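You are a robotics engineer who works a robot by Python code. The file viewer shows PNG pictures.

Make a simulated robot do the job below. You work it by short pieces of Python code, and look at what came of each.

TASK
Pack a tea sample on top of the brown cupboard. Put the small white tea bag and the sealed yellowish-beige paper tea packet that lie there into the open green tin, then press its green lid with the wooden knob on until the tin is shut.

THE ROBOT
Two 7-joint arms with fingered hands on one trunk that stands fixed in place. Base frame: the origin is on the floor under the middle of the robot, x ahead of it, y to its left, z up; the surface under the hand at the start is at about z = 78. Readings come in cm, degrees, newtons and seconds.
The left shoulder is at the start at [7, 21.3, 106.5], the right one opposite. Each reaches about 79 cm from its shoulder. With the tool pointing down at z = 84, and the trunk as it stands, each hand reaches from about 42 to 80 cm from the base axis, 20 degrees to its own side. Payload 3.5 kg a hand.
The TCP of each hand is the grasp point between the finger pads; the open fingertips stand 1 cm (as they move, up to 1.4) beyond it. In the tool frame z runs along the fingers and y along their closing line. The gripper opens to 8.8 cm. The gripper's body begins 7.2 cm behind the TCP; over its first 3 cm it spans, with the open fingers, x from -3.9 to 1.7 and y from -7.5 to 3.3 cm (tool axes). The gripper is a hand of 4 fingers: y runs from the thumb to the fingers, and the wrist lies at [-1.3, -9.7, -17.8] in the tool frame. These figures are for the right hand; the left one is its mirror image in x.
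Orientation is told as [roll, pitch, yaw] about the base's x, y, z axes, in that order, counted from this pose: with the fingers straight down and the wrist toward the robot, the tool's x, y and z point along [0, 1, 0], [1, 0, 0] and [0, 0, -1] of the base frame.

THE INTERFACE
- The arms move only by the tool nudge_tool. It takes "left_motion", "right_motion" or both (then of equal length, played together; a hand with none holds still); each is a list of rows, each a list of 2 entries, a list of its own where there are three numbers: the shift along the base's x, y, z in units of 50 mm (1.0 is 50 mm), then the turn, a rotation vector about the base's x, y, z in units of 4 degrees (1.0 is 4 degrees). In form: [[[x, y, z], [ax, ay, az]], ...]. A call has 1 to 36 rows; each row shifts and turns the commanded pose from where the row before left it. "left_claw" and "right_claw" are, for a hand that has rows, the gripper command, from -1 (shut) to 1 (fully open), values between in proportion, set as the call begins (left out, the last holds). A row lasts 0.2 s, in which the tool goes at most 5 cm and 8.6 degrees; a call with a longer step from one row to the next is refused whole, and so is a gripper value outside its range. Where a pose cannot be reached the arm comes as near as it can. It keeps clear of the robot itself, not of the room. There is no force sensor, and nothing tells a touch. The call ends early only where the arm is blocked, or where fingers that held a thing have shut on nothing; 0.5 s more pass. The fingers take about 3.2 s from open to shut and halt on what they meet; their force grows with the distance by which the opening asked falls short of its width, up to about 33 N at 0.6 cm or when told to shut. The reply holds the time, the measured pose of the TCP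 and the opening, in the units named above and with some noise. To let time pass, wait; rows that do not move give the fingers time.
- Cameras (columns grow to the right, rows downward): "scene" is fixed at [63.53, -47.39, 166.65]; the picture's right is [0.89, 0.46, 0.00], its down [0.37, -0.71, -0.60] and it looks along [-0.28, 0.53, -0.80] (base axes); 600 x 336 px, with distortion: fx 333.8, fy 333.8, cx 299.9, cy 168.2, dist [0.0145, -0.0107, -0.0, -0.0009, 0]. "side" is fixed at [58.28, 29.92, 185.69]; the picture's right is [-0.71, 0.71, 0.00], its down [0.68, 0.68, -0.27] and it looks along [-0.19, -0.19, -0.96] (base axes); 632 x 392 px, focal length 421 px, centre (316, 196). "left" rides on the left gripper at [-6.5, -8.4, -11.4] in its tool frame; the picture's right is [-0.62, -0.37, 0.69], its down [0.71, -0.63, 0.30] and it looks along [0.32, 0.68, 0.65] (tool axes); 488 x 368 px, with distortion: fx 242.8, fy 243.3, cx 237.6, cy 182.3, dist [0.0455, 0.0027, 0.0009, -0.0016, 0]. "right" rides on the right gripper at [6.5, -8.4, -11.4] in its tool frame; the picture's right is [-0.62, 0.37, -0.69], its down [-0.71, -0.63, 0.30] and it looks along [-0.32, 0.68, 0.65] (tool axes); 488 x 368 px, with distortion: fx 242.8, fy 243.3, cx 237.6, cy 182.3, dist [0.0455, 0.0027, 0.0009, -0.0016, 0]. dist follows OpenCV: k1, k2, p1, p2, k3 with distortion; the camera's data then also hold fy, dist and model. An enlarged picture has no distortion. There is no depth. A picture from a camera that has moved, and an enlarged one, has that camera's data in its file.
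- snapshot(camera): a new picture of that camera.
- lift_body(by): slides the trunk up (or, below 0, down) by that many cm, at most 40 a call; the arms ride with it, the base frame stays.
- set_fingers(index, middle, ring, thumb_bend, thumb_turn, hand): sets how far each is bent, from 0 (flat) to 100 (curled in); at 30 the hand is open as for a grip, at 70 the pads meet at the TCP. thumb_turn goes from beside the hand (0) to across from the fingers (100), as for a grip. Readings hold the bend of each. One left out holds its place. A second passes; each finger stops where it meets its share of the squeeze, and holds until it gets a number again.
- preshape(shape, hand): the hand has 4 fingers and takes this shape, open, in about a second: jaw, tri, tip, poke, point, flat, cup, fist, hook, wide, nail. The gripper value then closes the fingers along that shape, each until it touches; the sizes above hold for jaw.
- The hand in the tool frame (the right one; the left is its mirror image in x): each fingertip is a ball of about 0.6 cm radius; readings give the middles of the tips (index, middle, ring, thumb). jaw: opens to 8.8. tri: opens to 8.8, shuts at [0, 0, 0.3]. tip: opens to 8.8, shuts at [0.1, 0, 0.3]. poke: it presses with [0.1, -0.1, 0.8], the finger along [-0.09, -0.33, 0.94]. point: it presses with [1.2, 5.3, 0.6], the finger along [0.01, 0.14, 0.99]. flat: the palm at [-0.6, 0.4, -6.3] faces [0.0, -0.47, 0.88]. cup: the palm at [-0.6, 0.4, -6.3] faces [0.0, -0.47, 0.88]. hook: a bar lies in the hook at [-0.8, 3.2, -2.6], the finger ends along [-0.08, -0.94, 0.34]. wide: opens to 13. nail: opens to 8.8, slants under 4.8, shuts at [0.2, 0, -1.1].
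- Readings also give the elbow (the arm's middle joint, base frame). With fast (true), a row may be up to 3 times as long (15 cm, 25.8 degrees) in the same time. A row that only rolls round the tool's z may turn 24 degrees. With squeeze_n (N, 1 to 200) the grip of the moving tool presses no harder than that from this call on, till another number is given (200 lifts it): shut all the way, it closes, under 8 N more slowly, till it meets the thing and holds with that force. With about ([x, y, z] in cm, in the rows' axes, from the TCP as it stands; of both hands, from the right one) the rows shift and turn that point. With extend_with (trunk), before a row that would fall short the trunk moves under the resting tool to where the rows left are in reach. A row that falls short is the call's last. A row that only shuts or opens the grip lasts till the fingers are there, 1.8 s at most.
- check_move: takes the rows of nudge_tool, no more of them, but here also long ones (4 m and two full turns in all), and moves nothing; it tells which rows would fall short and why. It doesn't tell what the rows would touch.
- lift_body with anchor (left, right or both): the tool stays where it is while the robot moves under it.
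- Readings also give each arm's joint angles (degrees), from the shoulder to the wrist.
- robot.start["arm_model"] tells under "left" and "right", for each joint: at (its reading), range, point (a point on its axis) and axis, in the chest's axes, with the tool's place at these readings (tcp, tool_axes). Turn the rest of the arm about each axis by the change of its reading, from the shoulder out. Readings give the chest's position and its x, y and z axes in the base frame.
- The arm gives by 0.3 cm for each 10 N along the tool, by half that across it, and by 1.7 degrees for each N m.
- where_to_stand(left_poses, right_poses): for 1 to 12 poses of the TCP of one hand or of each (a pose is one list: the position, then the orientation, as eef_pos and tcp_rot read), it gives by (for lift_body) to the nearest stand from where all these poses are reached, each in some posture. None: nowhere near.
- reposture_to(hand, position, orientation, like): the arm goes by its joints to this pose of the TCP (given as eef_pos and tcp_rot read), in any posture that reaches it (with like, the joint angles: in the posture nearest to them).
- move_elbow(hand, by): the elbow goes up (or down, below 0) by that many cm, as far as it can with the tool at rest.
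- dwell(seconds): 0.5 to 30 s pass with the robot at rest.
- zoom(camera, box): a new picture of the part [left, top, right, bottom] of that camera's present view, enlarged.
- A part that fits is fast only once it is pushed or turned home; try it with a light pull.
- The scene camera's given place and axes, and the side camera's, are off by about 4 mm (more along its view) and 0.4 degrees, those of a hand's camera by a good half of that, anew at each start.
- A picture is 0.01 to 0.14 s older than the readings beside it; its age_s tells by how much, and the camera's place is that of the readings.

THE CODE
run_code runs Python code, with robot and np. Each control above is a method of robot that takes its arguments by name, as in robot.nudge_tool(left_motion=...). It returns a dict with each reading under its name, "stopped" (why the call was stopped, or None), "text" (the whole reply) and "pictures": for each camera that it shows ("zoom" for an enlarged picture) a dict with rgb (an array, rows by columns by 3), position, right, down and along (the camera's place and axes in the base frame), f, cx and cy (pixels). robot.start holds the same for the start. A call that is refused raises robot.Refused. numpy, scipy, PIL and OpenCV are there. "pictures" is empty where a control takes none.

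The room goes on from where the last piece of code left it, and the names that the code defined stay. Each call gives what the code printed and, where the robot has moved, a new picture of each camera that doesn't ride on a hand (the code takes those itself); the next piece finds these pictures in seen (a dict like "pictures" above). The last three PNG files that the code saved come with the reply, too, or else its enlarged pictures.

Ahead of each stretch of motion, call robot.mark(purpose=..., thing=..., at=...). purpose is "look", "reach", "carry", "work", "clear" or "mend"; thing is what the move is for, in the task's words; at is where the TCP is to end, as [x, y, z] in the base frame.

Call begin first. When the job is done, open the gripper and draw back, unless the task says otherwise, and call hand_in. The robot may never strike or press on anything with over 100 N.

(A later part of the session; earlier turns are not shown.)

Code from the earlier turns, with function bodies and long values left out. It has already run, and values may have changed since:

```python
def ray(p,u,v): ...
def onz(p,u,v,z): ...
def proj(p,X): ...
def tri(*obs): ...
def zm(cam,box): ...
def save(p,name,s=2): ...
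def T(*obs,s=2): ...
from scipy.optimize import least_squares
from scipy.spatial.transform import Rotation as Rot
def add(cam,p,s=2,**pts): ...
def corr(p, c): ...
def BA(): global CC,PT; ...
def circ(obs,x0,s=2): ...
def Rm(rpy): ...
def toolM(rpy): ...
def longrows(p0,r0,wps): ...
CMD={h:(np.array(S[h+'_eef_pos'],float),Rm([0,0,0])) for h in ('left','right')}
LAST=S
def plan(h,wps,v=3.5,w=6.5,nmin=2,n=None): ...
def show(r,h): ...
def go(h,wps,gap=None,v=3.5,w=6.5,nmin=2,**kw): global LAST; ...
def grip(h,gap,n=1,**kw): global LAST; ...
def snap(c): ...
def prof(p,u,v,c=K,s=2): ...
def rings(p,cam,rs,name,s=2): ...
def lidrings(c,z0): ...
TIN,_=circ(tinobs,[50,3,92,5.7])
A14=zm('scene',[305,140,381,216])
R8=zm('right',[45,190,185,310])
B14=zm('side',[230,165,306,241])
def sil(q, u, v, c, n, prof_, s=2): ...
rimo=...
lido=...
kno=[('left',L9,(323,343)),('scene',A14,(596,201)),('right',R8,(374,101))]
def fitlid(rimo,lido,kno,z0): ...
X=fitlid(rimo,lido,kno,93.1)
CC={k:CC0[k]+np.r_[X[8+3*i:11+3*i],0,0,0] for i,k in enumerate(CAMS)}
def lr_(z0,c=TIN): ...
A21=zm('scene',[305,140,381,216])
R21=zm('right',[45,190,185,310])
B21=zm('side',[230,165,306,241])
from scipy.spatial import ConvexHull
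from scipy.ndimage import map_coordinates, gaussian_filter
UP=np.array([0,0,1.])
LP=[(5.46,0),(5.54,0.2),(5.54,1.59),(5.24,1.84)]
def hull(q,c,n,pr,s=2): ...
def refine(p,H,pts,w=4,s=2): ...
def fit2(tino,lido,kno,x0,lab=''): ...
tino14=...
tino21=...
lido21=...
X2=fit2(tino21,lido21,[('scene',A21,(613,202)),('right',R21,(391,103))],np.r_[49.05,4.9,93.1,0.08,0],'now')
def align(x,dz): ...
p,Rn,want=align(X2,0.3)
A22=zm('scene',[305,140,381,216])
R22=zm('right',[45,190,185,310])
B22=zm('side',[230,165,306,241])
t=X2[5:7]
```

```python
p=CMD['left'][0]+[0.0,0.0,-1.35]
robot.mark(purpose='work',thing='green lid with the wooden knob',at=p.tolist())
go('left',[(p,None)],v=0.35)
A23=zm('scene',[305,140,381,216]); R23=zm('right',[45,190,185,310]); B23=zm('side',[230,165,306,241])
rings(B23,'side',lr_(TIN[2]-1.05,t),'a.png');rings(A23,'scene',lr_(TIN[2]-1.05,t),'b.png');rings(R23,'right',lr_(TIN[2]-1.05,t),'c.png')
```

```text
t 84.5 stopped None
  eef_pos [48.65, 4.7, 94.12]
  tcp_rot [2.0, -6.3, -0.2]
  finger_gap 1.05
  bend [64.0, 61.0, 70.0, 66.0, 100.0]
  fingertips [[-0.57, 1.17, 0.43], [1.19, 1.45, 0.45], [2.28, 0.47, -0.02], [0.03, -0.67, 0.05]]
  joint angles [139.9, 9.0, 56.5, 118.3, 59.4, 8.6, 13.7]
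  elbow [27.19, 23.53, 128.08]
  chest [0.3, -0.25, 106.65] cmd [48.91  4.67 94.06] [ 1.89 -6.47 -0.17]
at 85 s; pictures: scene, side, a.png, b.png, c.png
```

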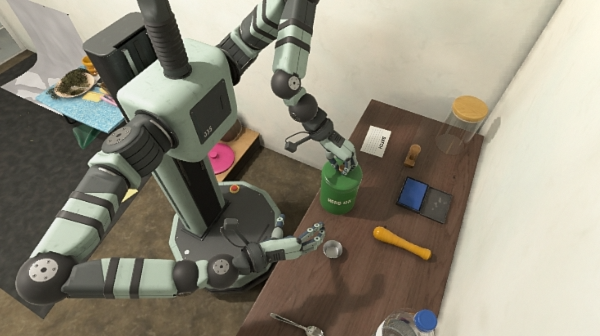

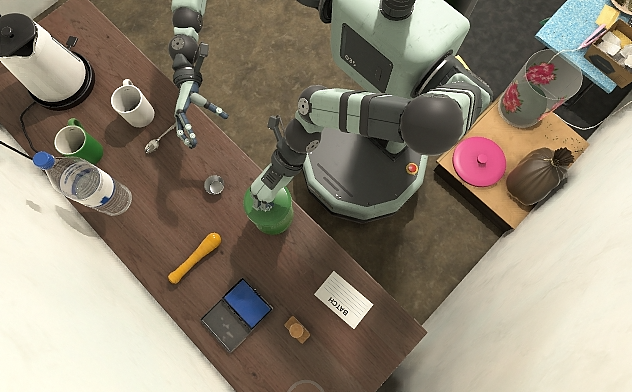

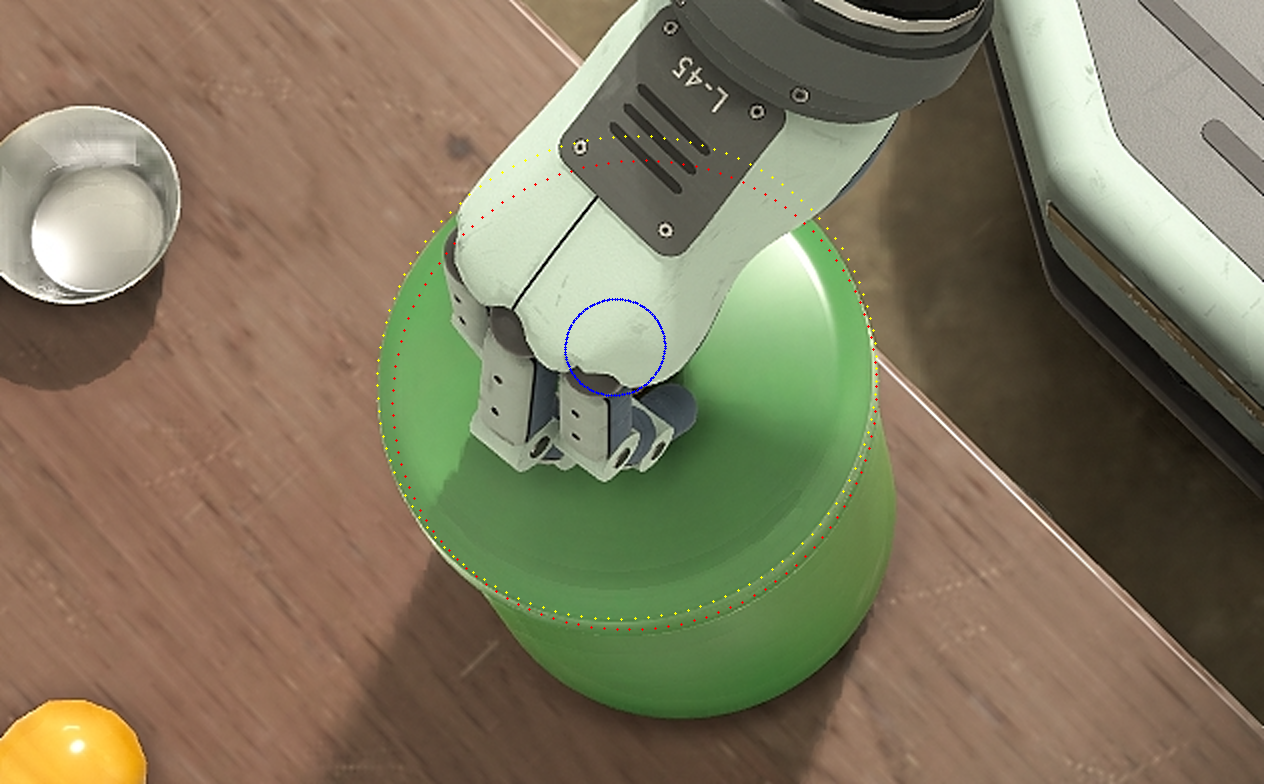

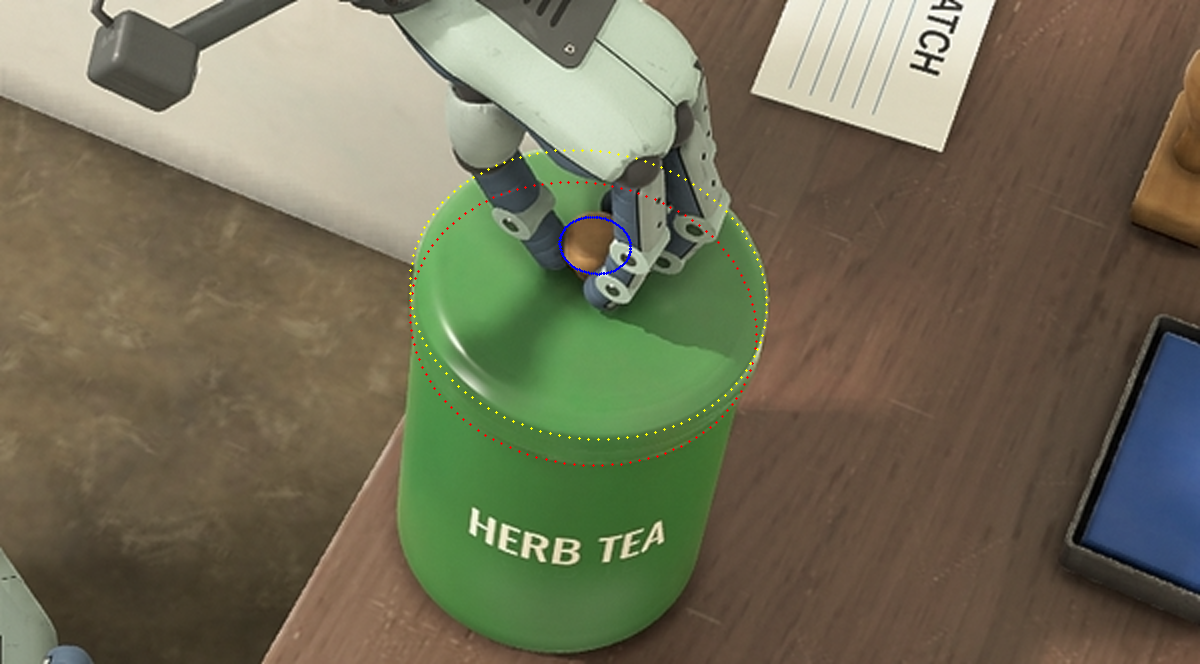

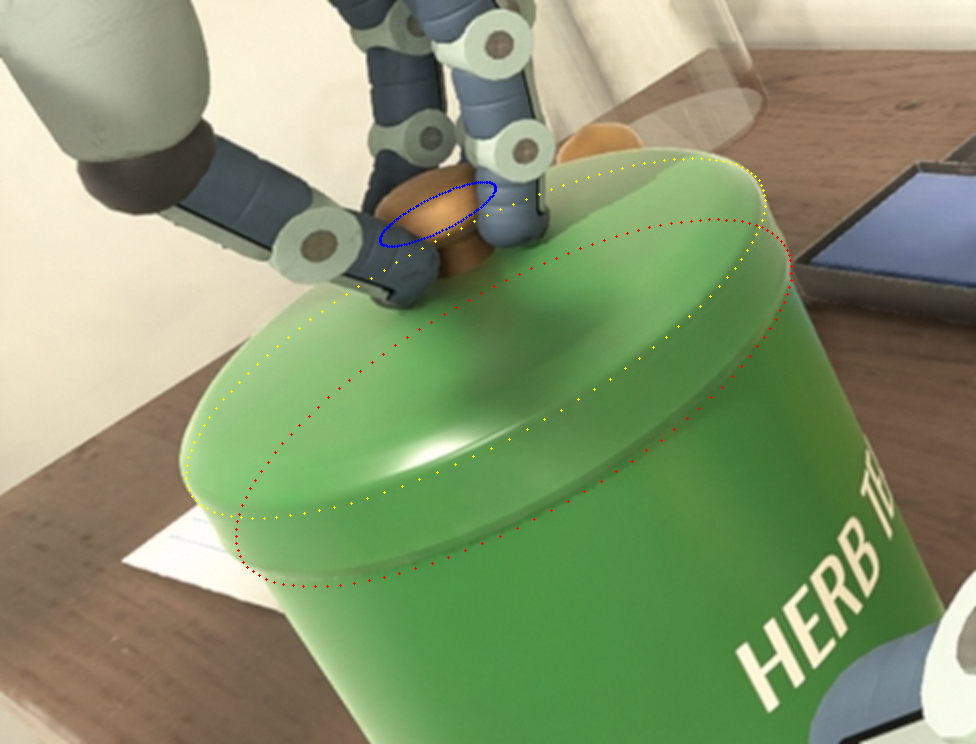

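```python
P_on=CMD['left'][0].copy(); R_on=CMD['left'][1]
p=P_on+[0.1,0.12,-2.1]
robot.mark(purpose='work',thing='green lid with the wooden knob',at=p.tolist())
go('left',[(p,Rot.from_rotvec([0.3,0.4,0],degrees=True)*R_on)],v=0.35)
A24=zm('scene',[305,140,381,216]); R24=zm('right',[45,190,185,310]); B24=zm('side',[230,165,306,241])
rings(B24,'side',lr_(TIN[2]-1.45,t),'a.png');rings(A24,'scene',lr_(TIN[2]-1.45,t),'b.png');rings(R24,'right',lr_(TIN[2]-1.45,t),'c.png')
```

```text
t 87.6 stopped None
  eef_pos [48.92, 4.54, 93.73]
  tcp_rot [1.7, -6.9, -0.2]
  finger_gap 1.11
  bend [64.0, 62.0, 70.0, 65.0, 100.0]
  fingertips [[-0.49, 1.13, 0.36], [1.06, 1.41, 0.4], [2.28, 0.47, -0.02], [0.09, -0.75, -0.02]]
  joint angles [138.8, 8.5, 55.7, 117.9, 58.9, 10.2, 13.9]
  elbow [27.74, 23.5, 127.49]
  chest [-0.21, -0.14, 106.58] cmd [49.01  4.79 91.96] [ 2.19 -6.07 -0.21]
at 88 s; pictures: scene, side, a.png, b.png, c.png
```

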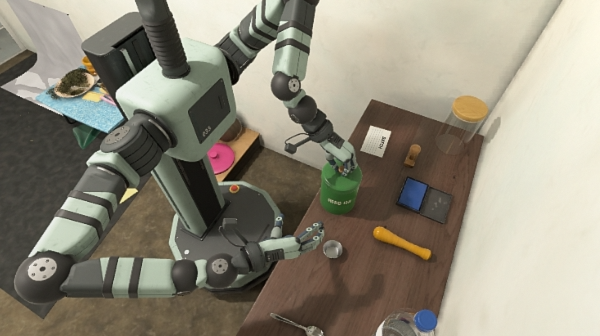

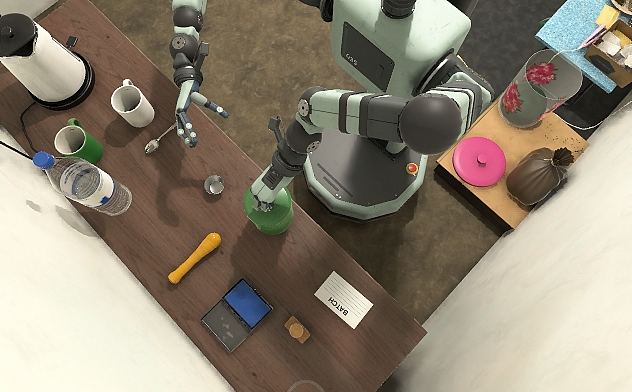

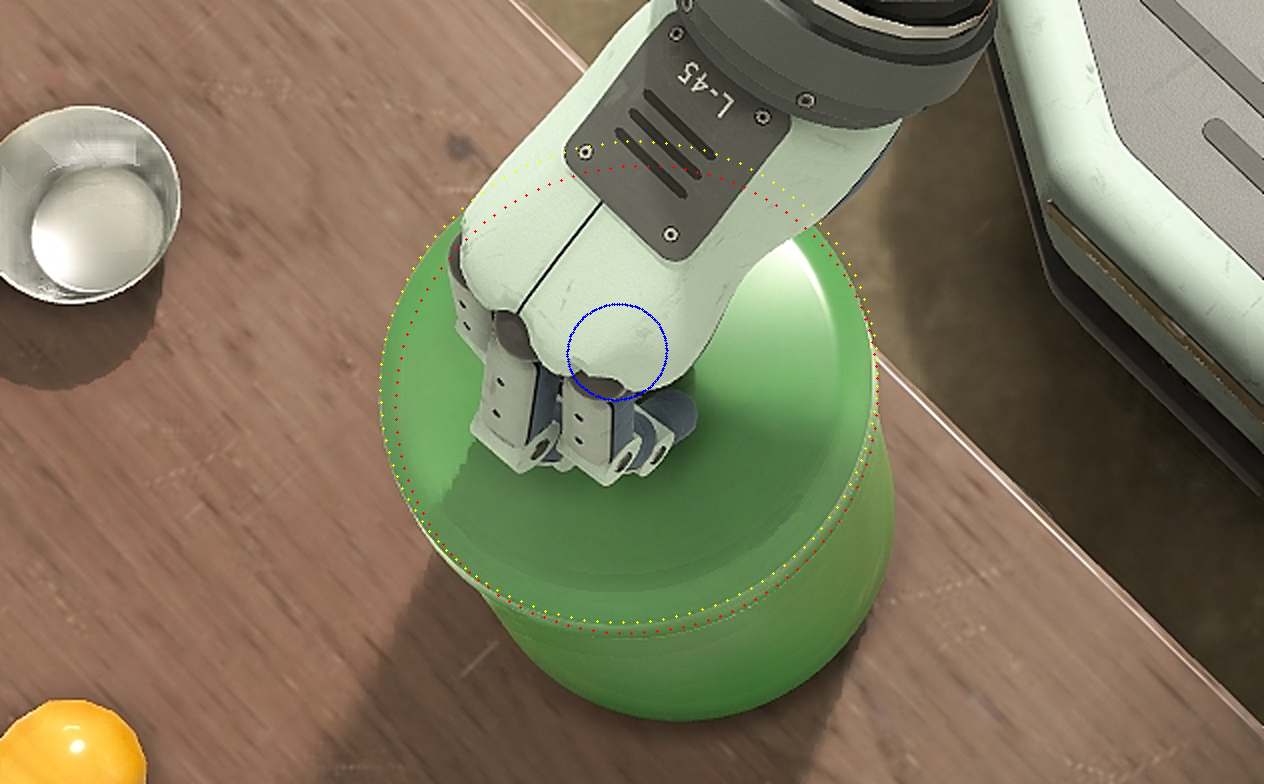

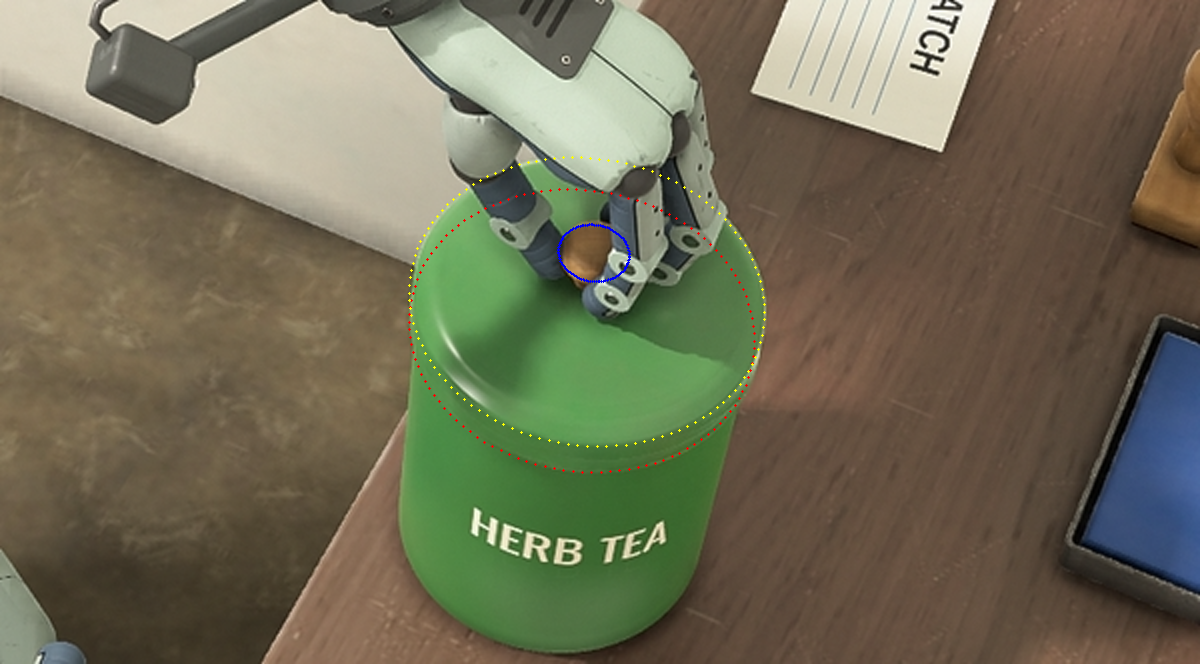

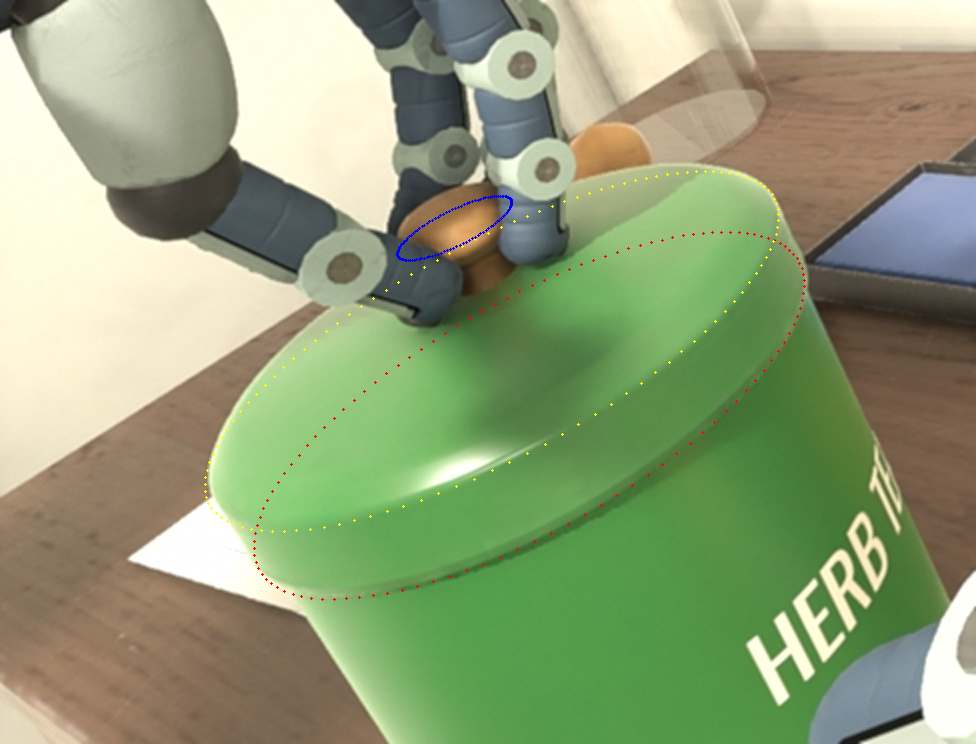

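```python
p=P_on+[0.1,0.03,0.1]
robot.mark(purpose='work',thing='green lid with the wooden knob',at=p.tolist())
go('left',[(P_on+[0.1,0.03,-0.5],R_on),(p,None)],v=0.35)
A25=zm('scene',[305,140,381,216]); R25=zm('right',[45,190,185,310]); R25b=zm('right',[95,285,205,367])
save(R25b,'a.png');rings(A25,'scene',lr_(TIN[2]-1.45,t),'b.png');rings(R25,'right',lr_(TIN[2]-1.45,t),'c.png')
```

```text
t 90.8 stopped None
  eef_pos [48.85, 4.76, 94.22]
  tcp_rot [1.8, -6.5, -0.2]
  finger_gap 1.02
  bend [65.0, 62.0, 70.0, 65.0, 100.0]
  fingertips [[-0.49, 1.13, 0.36], [0.86, 1.39, 0.43], [2.28, 0.47, -0.02], [-0.03, -0.8, 0.03]]
  joint angles [140.2, 9.0, 56.2, 118.3, 59.0, 8.8, 13.8]
  elbow [27.29, 23.44, 128.3]
  chest [0.33, -0.11, 106.51] cmd [49.01  4.7  94.16] [ 1.89 -6.47 -0.17]
at 92 s; pictures: scene, side, a.png, b.png, c.png
```

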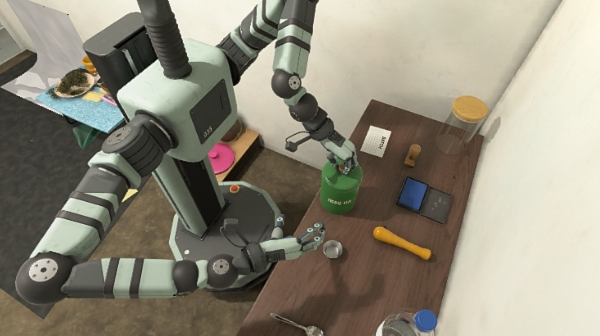

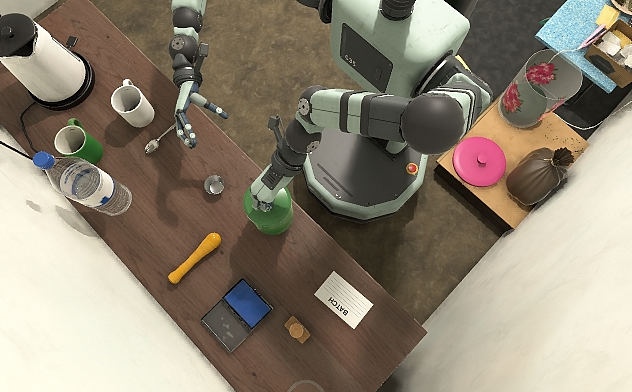

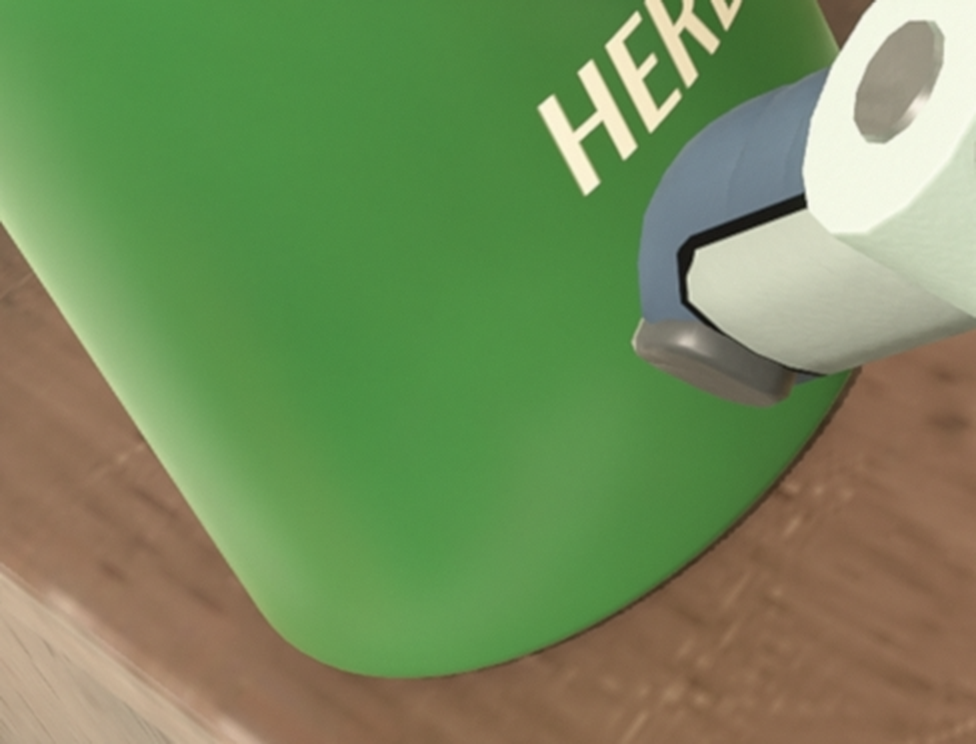

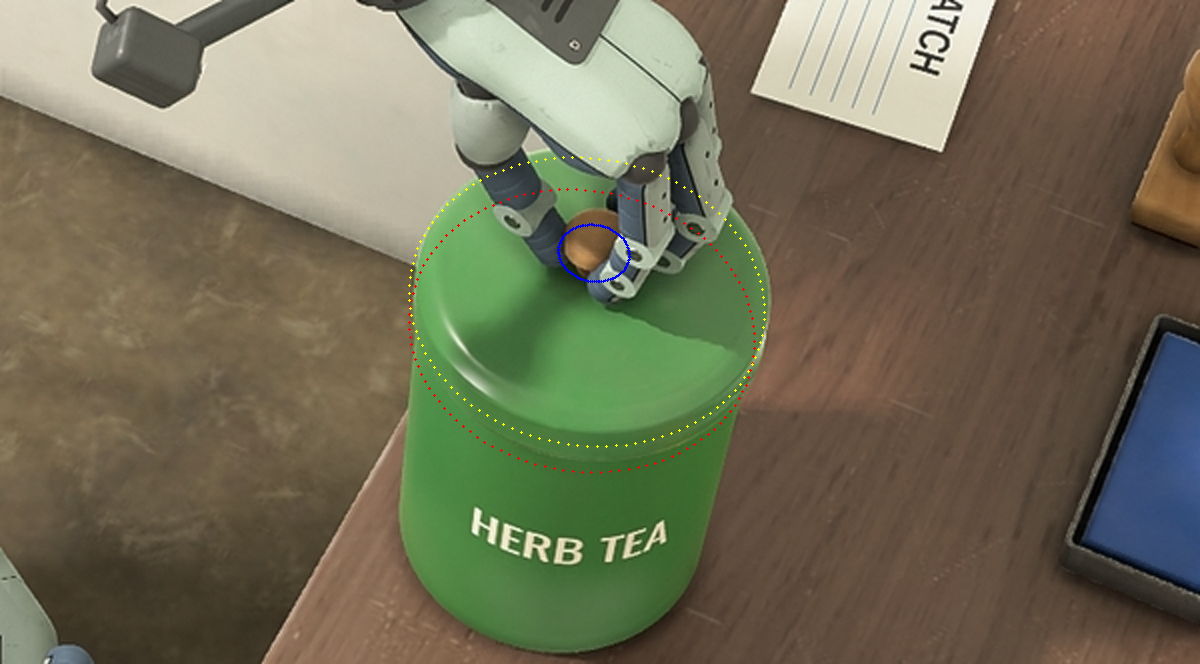

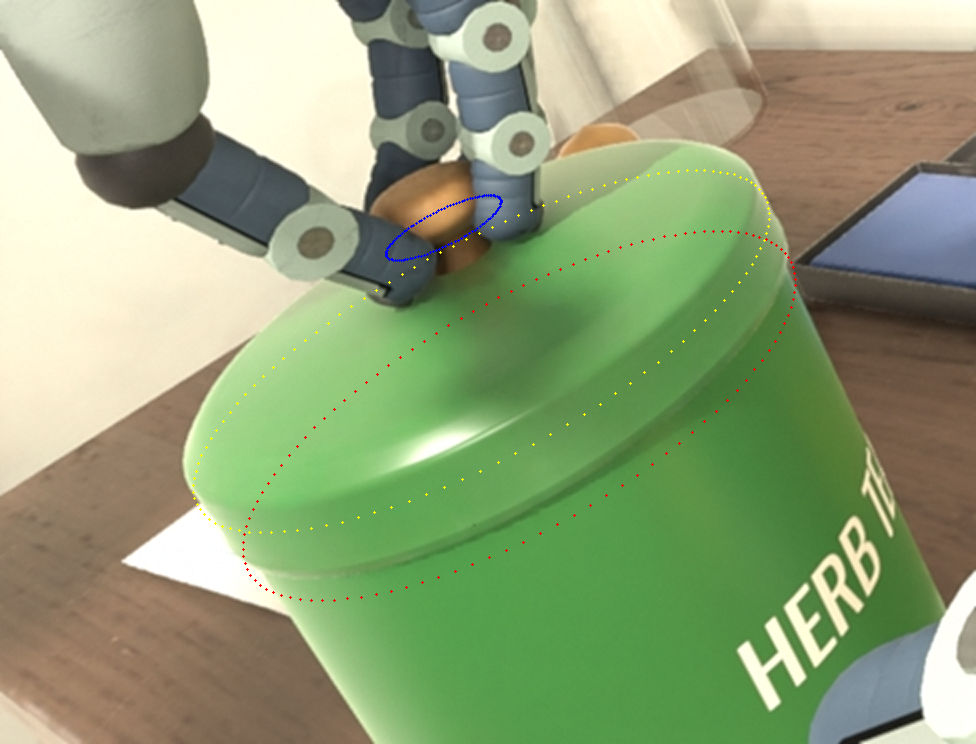

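```python
p=CMD['left'][0]+[0,0,3.3]
robot.mark(purpose='work',thing='green lid with the wooden knob',at=p.tolist())
go('left',[(p,None)],v=1.0)
A26=zm('scene',[305,140,381,216]); R26=zm('right',[45,190,185,310]); B26=zm('side',[230,165,306,241])
save(B26,'a.png');save(A26,'b.png');save(R26,'c.png')
```

```text
t 93.6 stopped None
  eef_pos [48.81, 4.73, 97.51]
  tcp_rot [1.8, -6.5, -0.2]
  finger_gap 1.01
  bend [65.0, 62.0, 70.0, 65.0, 100.0]
  fingertips [[-0.49, 1.13, 0.36], [0.86, 1.39, 0.43], [2.28, 0.47, -0.02], [-0.03, -0.8, 0.03]]
  joint angles [143.5, 11.0, 58.8, 116.7, 60.8, 3.7, 10.9]
  elbow [25.7, 24.48, 129.32]
  chest [0.32, -0.1, 106.53] cmd [49.01  4.7  97.46] [ 1.89 -6.47 -0.17]
at 94 s; pictures: scene, side, a.png, b.png, c.png
```

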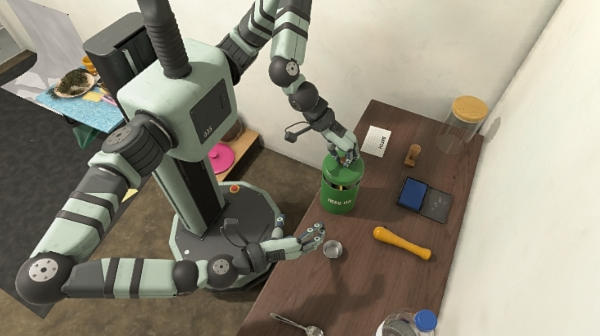

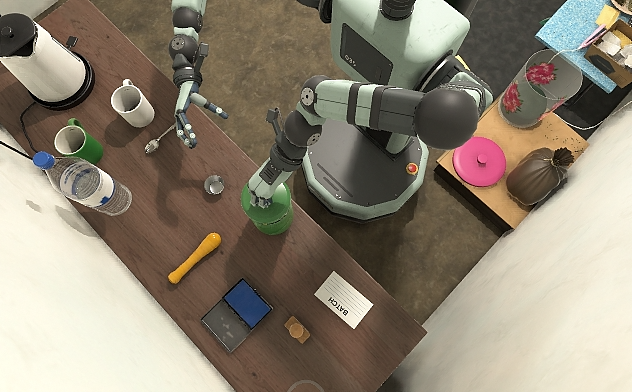

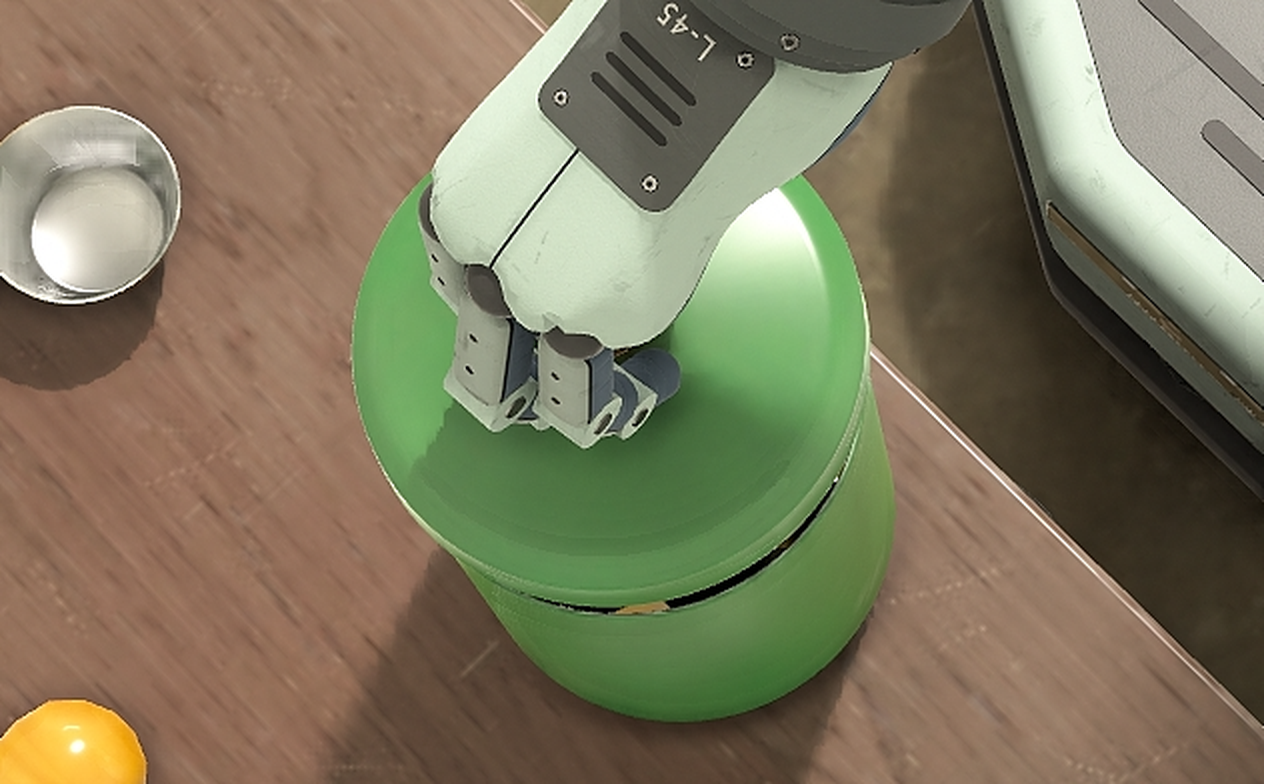

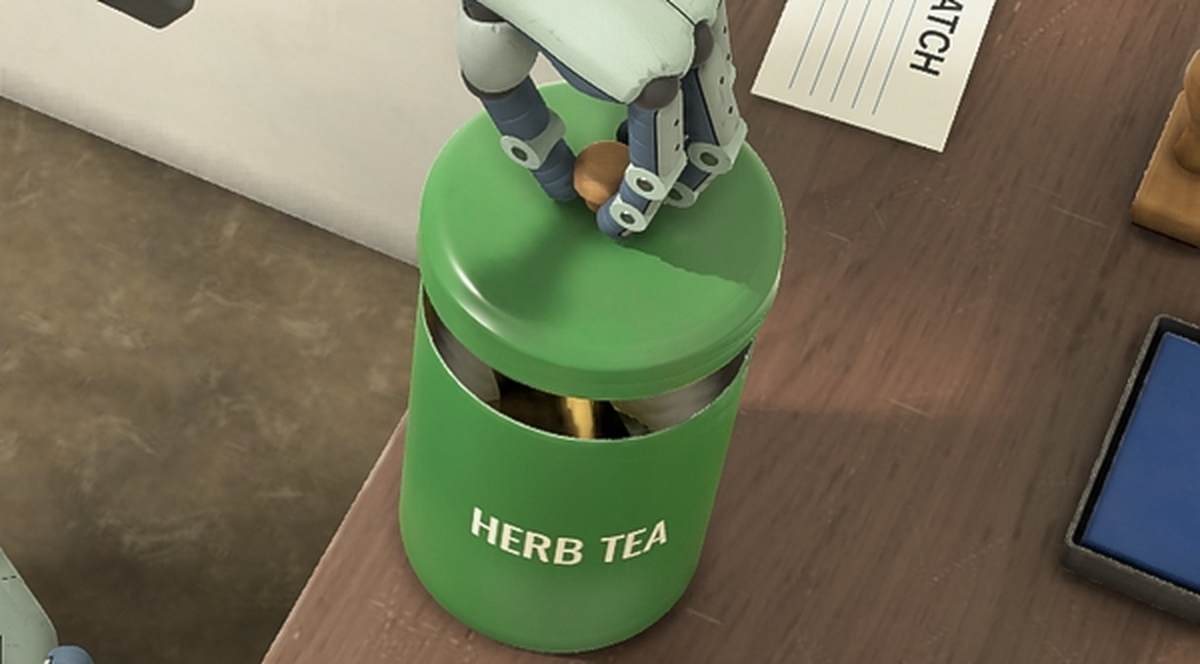

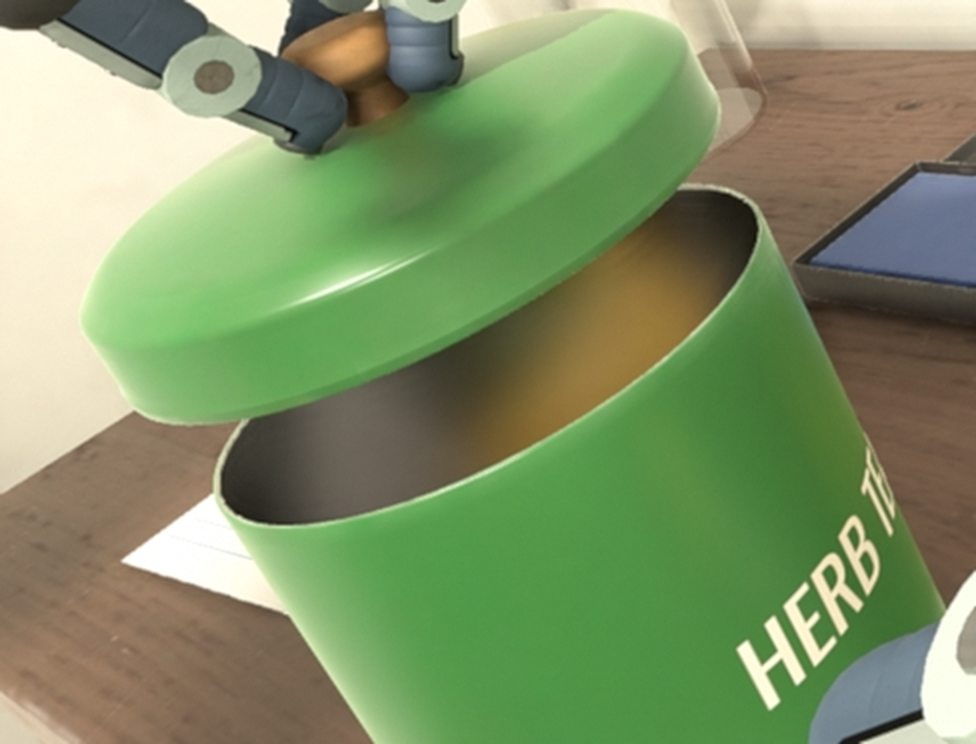

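```python
tino26=[('scene',A26,'body',[(400,500),(405,440),(414,575),(474,634),(560,653),(642,639),(693,594),(719,470),(709,530)]),('side',B26,'body',[(895,500),(884,410),(680,721),(802,677),(868,604),(560,686),(502,612)]),('right',R26,'rim',[(217,488),(234,514),(290,525),(400,506),(500,463),(600,404),(700,326),(750,258),(757,222),(710,188)]),('scene',A26,'rim',[(580,439),(500,415),(443,359),(660,432),(717,398)])]
lido26=[('scene',A26,[(418,235),(785,235),(570,80),(455,133),(590,399),(500,373),(445,326),(670,393),(730,360)]),
 ('side',B26,[(351,345),(370,255),(410,194),(372,440),(410,509),(869,320),(849,240),(620,606),(700,592),(780,545),(560,601)]),
 ('right',R26,[(102,355),(120,385),(150,416),(215,424),(300,405),(400,370),(500,319),(600,256),(670,199),(720,120),(700,66)])]
X3=fit2(tino26,lido26,[('scene',A26,(609,172)),('right',R26,(343,53))],np.r_[49.1,4.95,94,0,0],'now')
p,Rn,want=align(X3,0.25); print(p,Rn.as_euler('xyz',degrees=True),want)
robot.mark(purpose='work',thing='green lid with the wooden knob',at=p.tolist())
go('left',[(p,Rn)],v=0.8,w=2.5)
A27=zm('scene',[305,140,381,216]); R27=zm('right',[45,190,185,310]); B27=zm('side',[230,165,306,241])
t=X3[5:7]
rings(B27,'side',lr_(TIN[2]+0.25,t),'a.png');rings(A27,'scene',lr_(TIN[2]+0.25,t),'b.png');rings(R27,'right',lr_(TIN[2]+0.25,t),'c.png')
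```

```text
now tin [49.14  5.02] lid-rim [0.03 0.08 2.38] tilt [-0.89  0.2 ] rms 1.43
[49.03  4.61 95.33] [ 2.09 -5.59 -0.19] [48.84  4.63 95.38]
t 96.2 stopped None
  eef_pos [48.82, 4.69, 95.37]
  tcp_rot [1.8, -5.3, -0.2]
  finger_gap 1.01
  bend [65.0, 62.0, 70.0, 65.0, 100.0]
  fingertips [[-0.49, 1.13, 0.36], [0.86, 1.39, 0.43], [2.28, 0.47, -0.02], [-0.03, -0.8, 0.03]]
  joint angles [141.0, 10.0, 57.5, 117.0, 59.8, 5.6, 11.7]
  elbow [26.85, 24.08, 128.54]
  chest [0.33, -0.11, 106.53] cmd [49.03  4.61 95.33] [ 2.09 -5.59 -0.19]
at 97 s; pictures: scene, side, a.png, b.png, c.png
```

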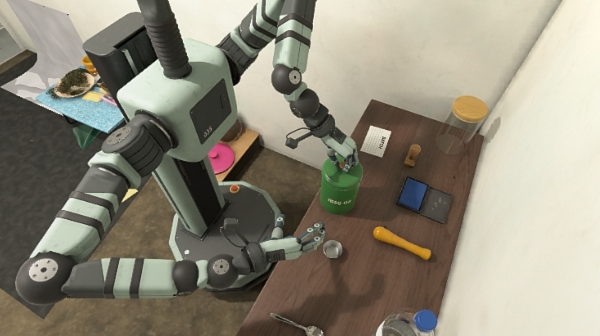

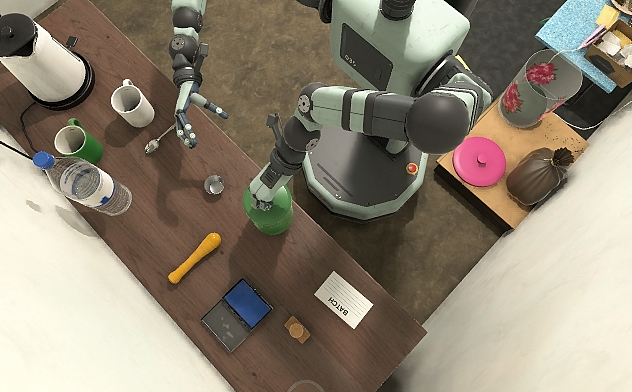

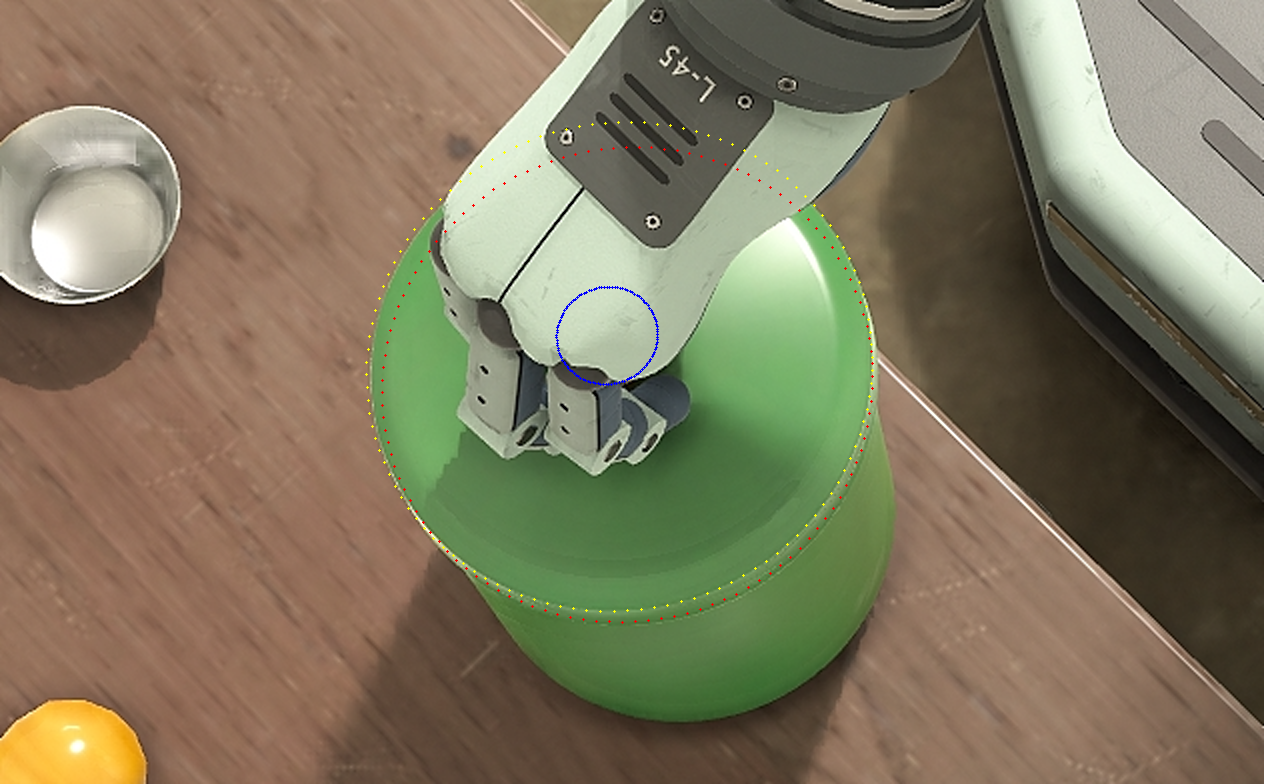

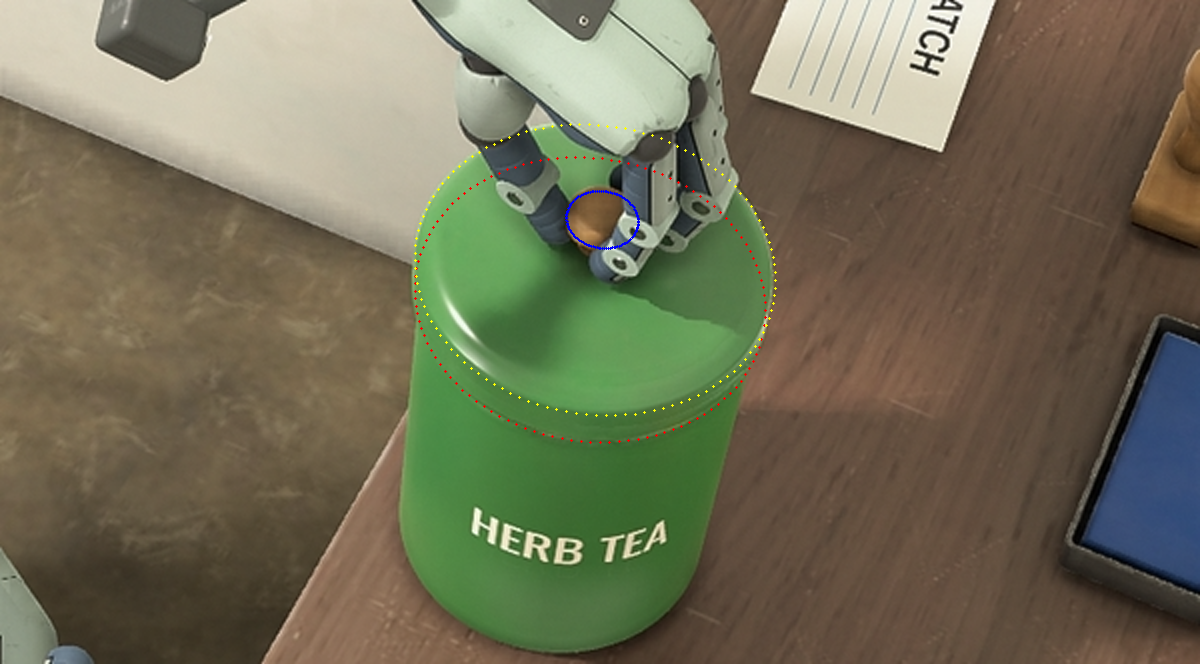

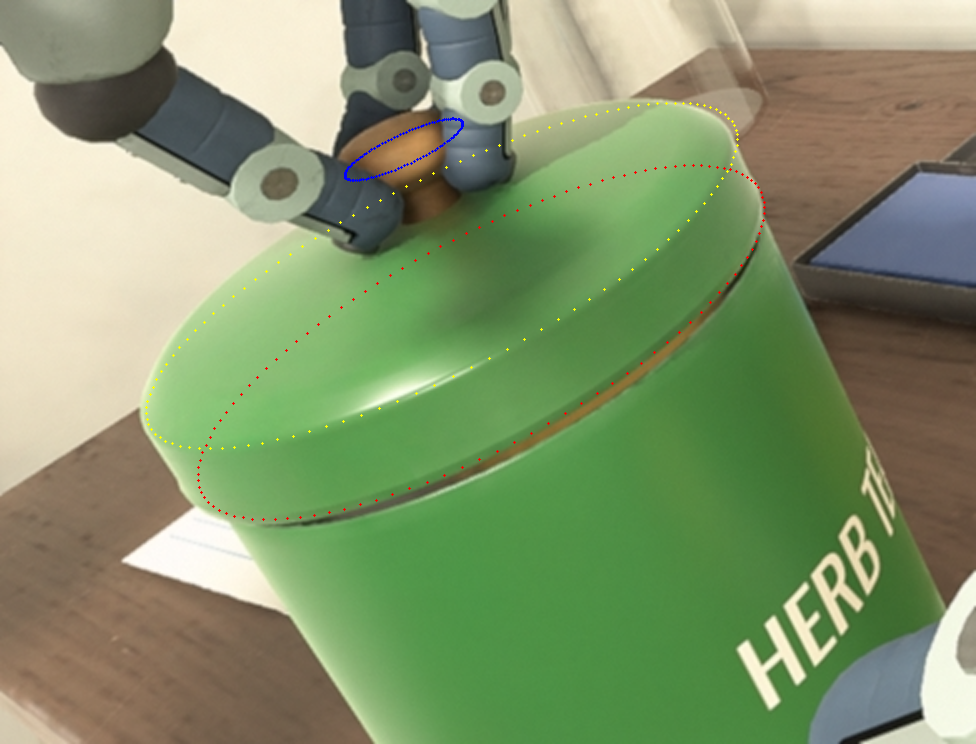

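```python
p=CMD['left'][0]+[0.03,0.0,-1.55]
robot.mark(purpose='work',thing='green lid with the wooden knob',at=p.tolist())
go('left',[(p,None)],v=0.35)
A28=zm('scene',[305,140,381,216]); R28=zm('right',[45,190,185,310]); B28=zm('side',[230,165,306,241])
rings(B28,'side',lr_(TIN[2]-1.35,t),'a.png');rings(A28,'scene',lr_(TIN[2]-1.35,t),'b.png');rings(R28,'right',lr_(TIN[2]-1.35,t),'c.png')
```

```text
t 99.0 stopped None
  eef_pos [48.94, 4.66, 93.88]
  tcp_rot [1.9, -5.7, -0.2]
  finger_gap 0.97
  bend [64.0, 62.0, 70.0, 66.0, 100.0]
  fingertips [[-0.49, 1.13, 0.36], [1.09, 1.52, 0.4], [2.28, 0.47, -0.02], [0.17, -0.77, 0.03]]
  joint angles [139.3, 9.0, 56.5, 117.6, 59.3, 8.2, 13.1]
  elbow [27.38, 23.62, 128.19]
  chest [0.32, -0.11, 106.54] cmd [49.06  4.61 93.78] [ 2.09 -5.59 -0.19]
at 100 s; pictures: scene, side, a.png, b.png, c.png
```

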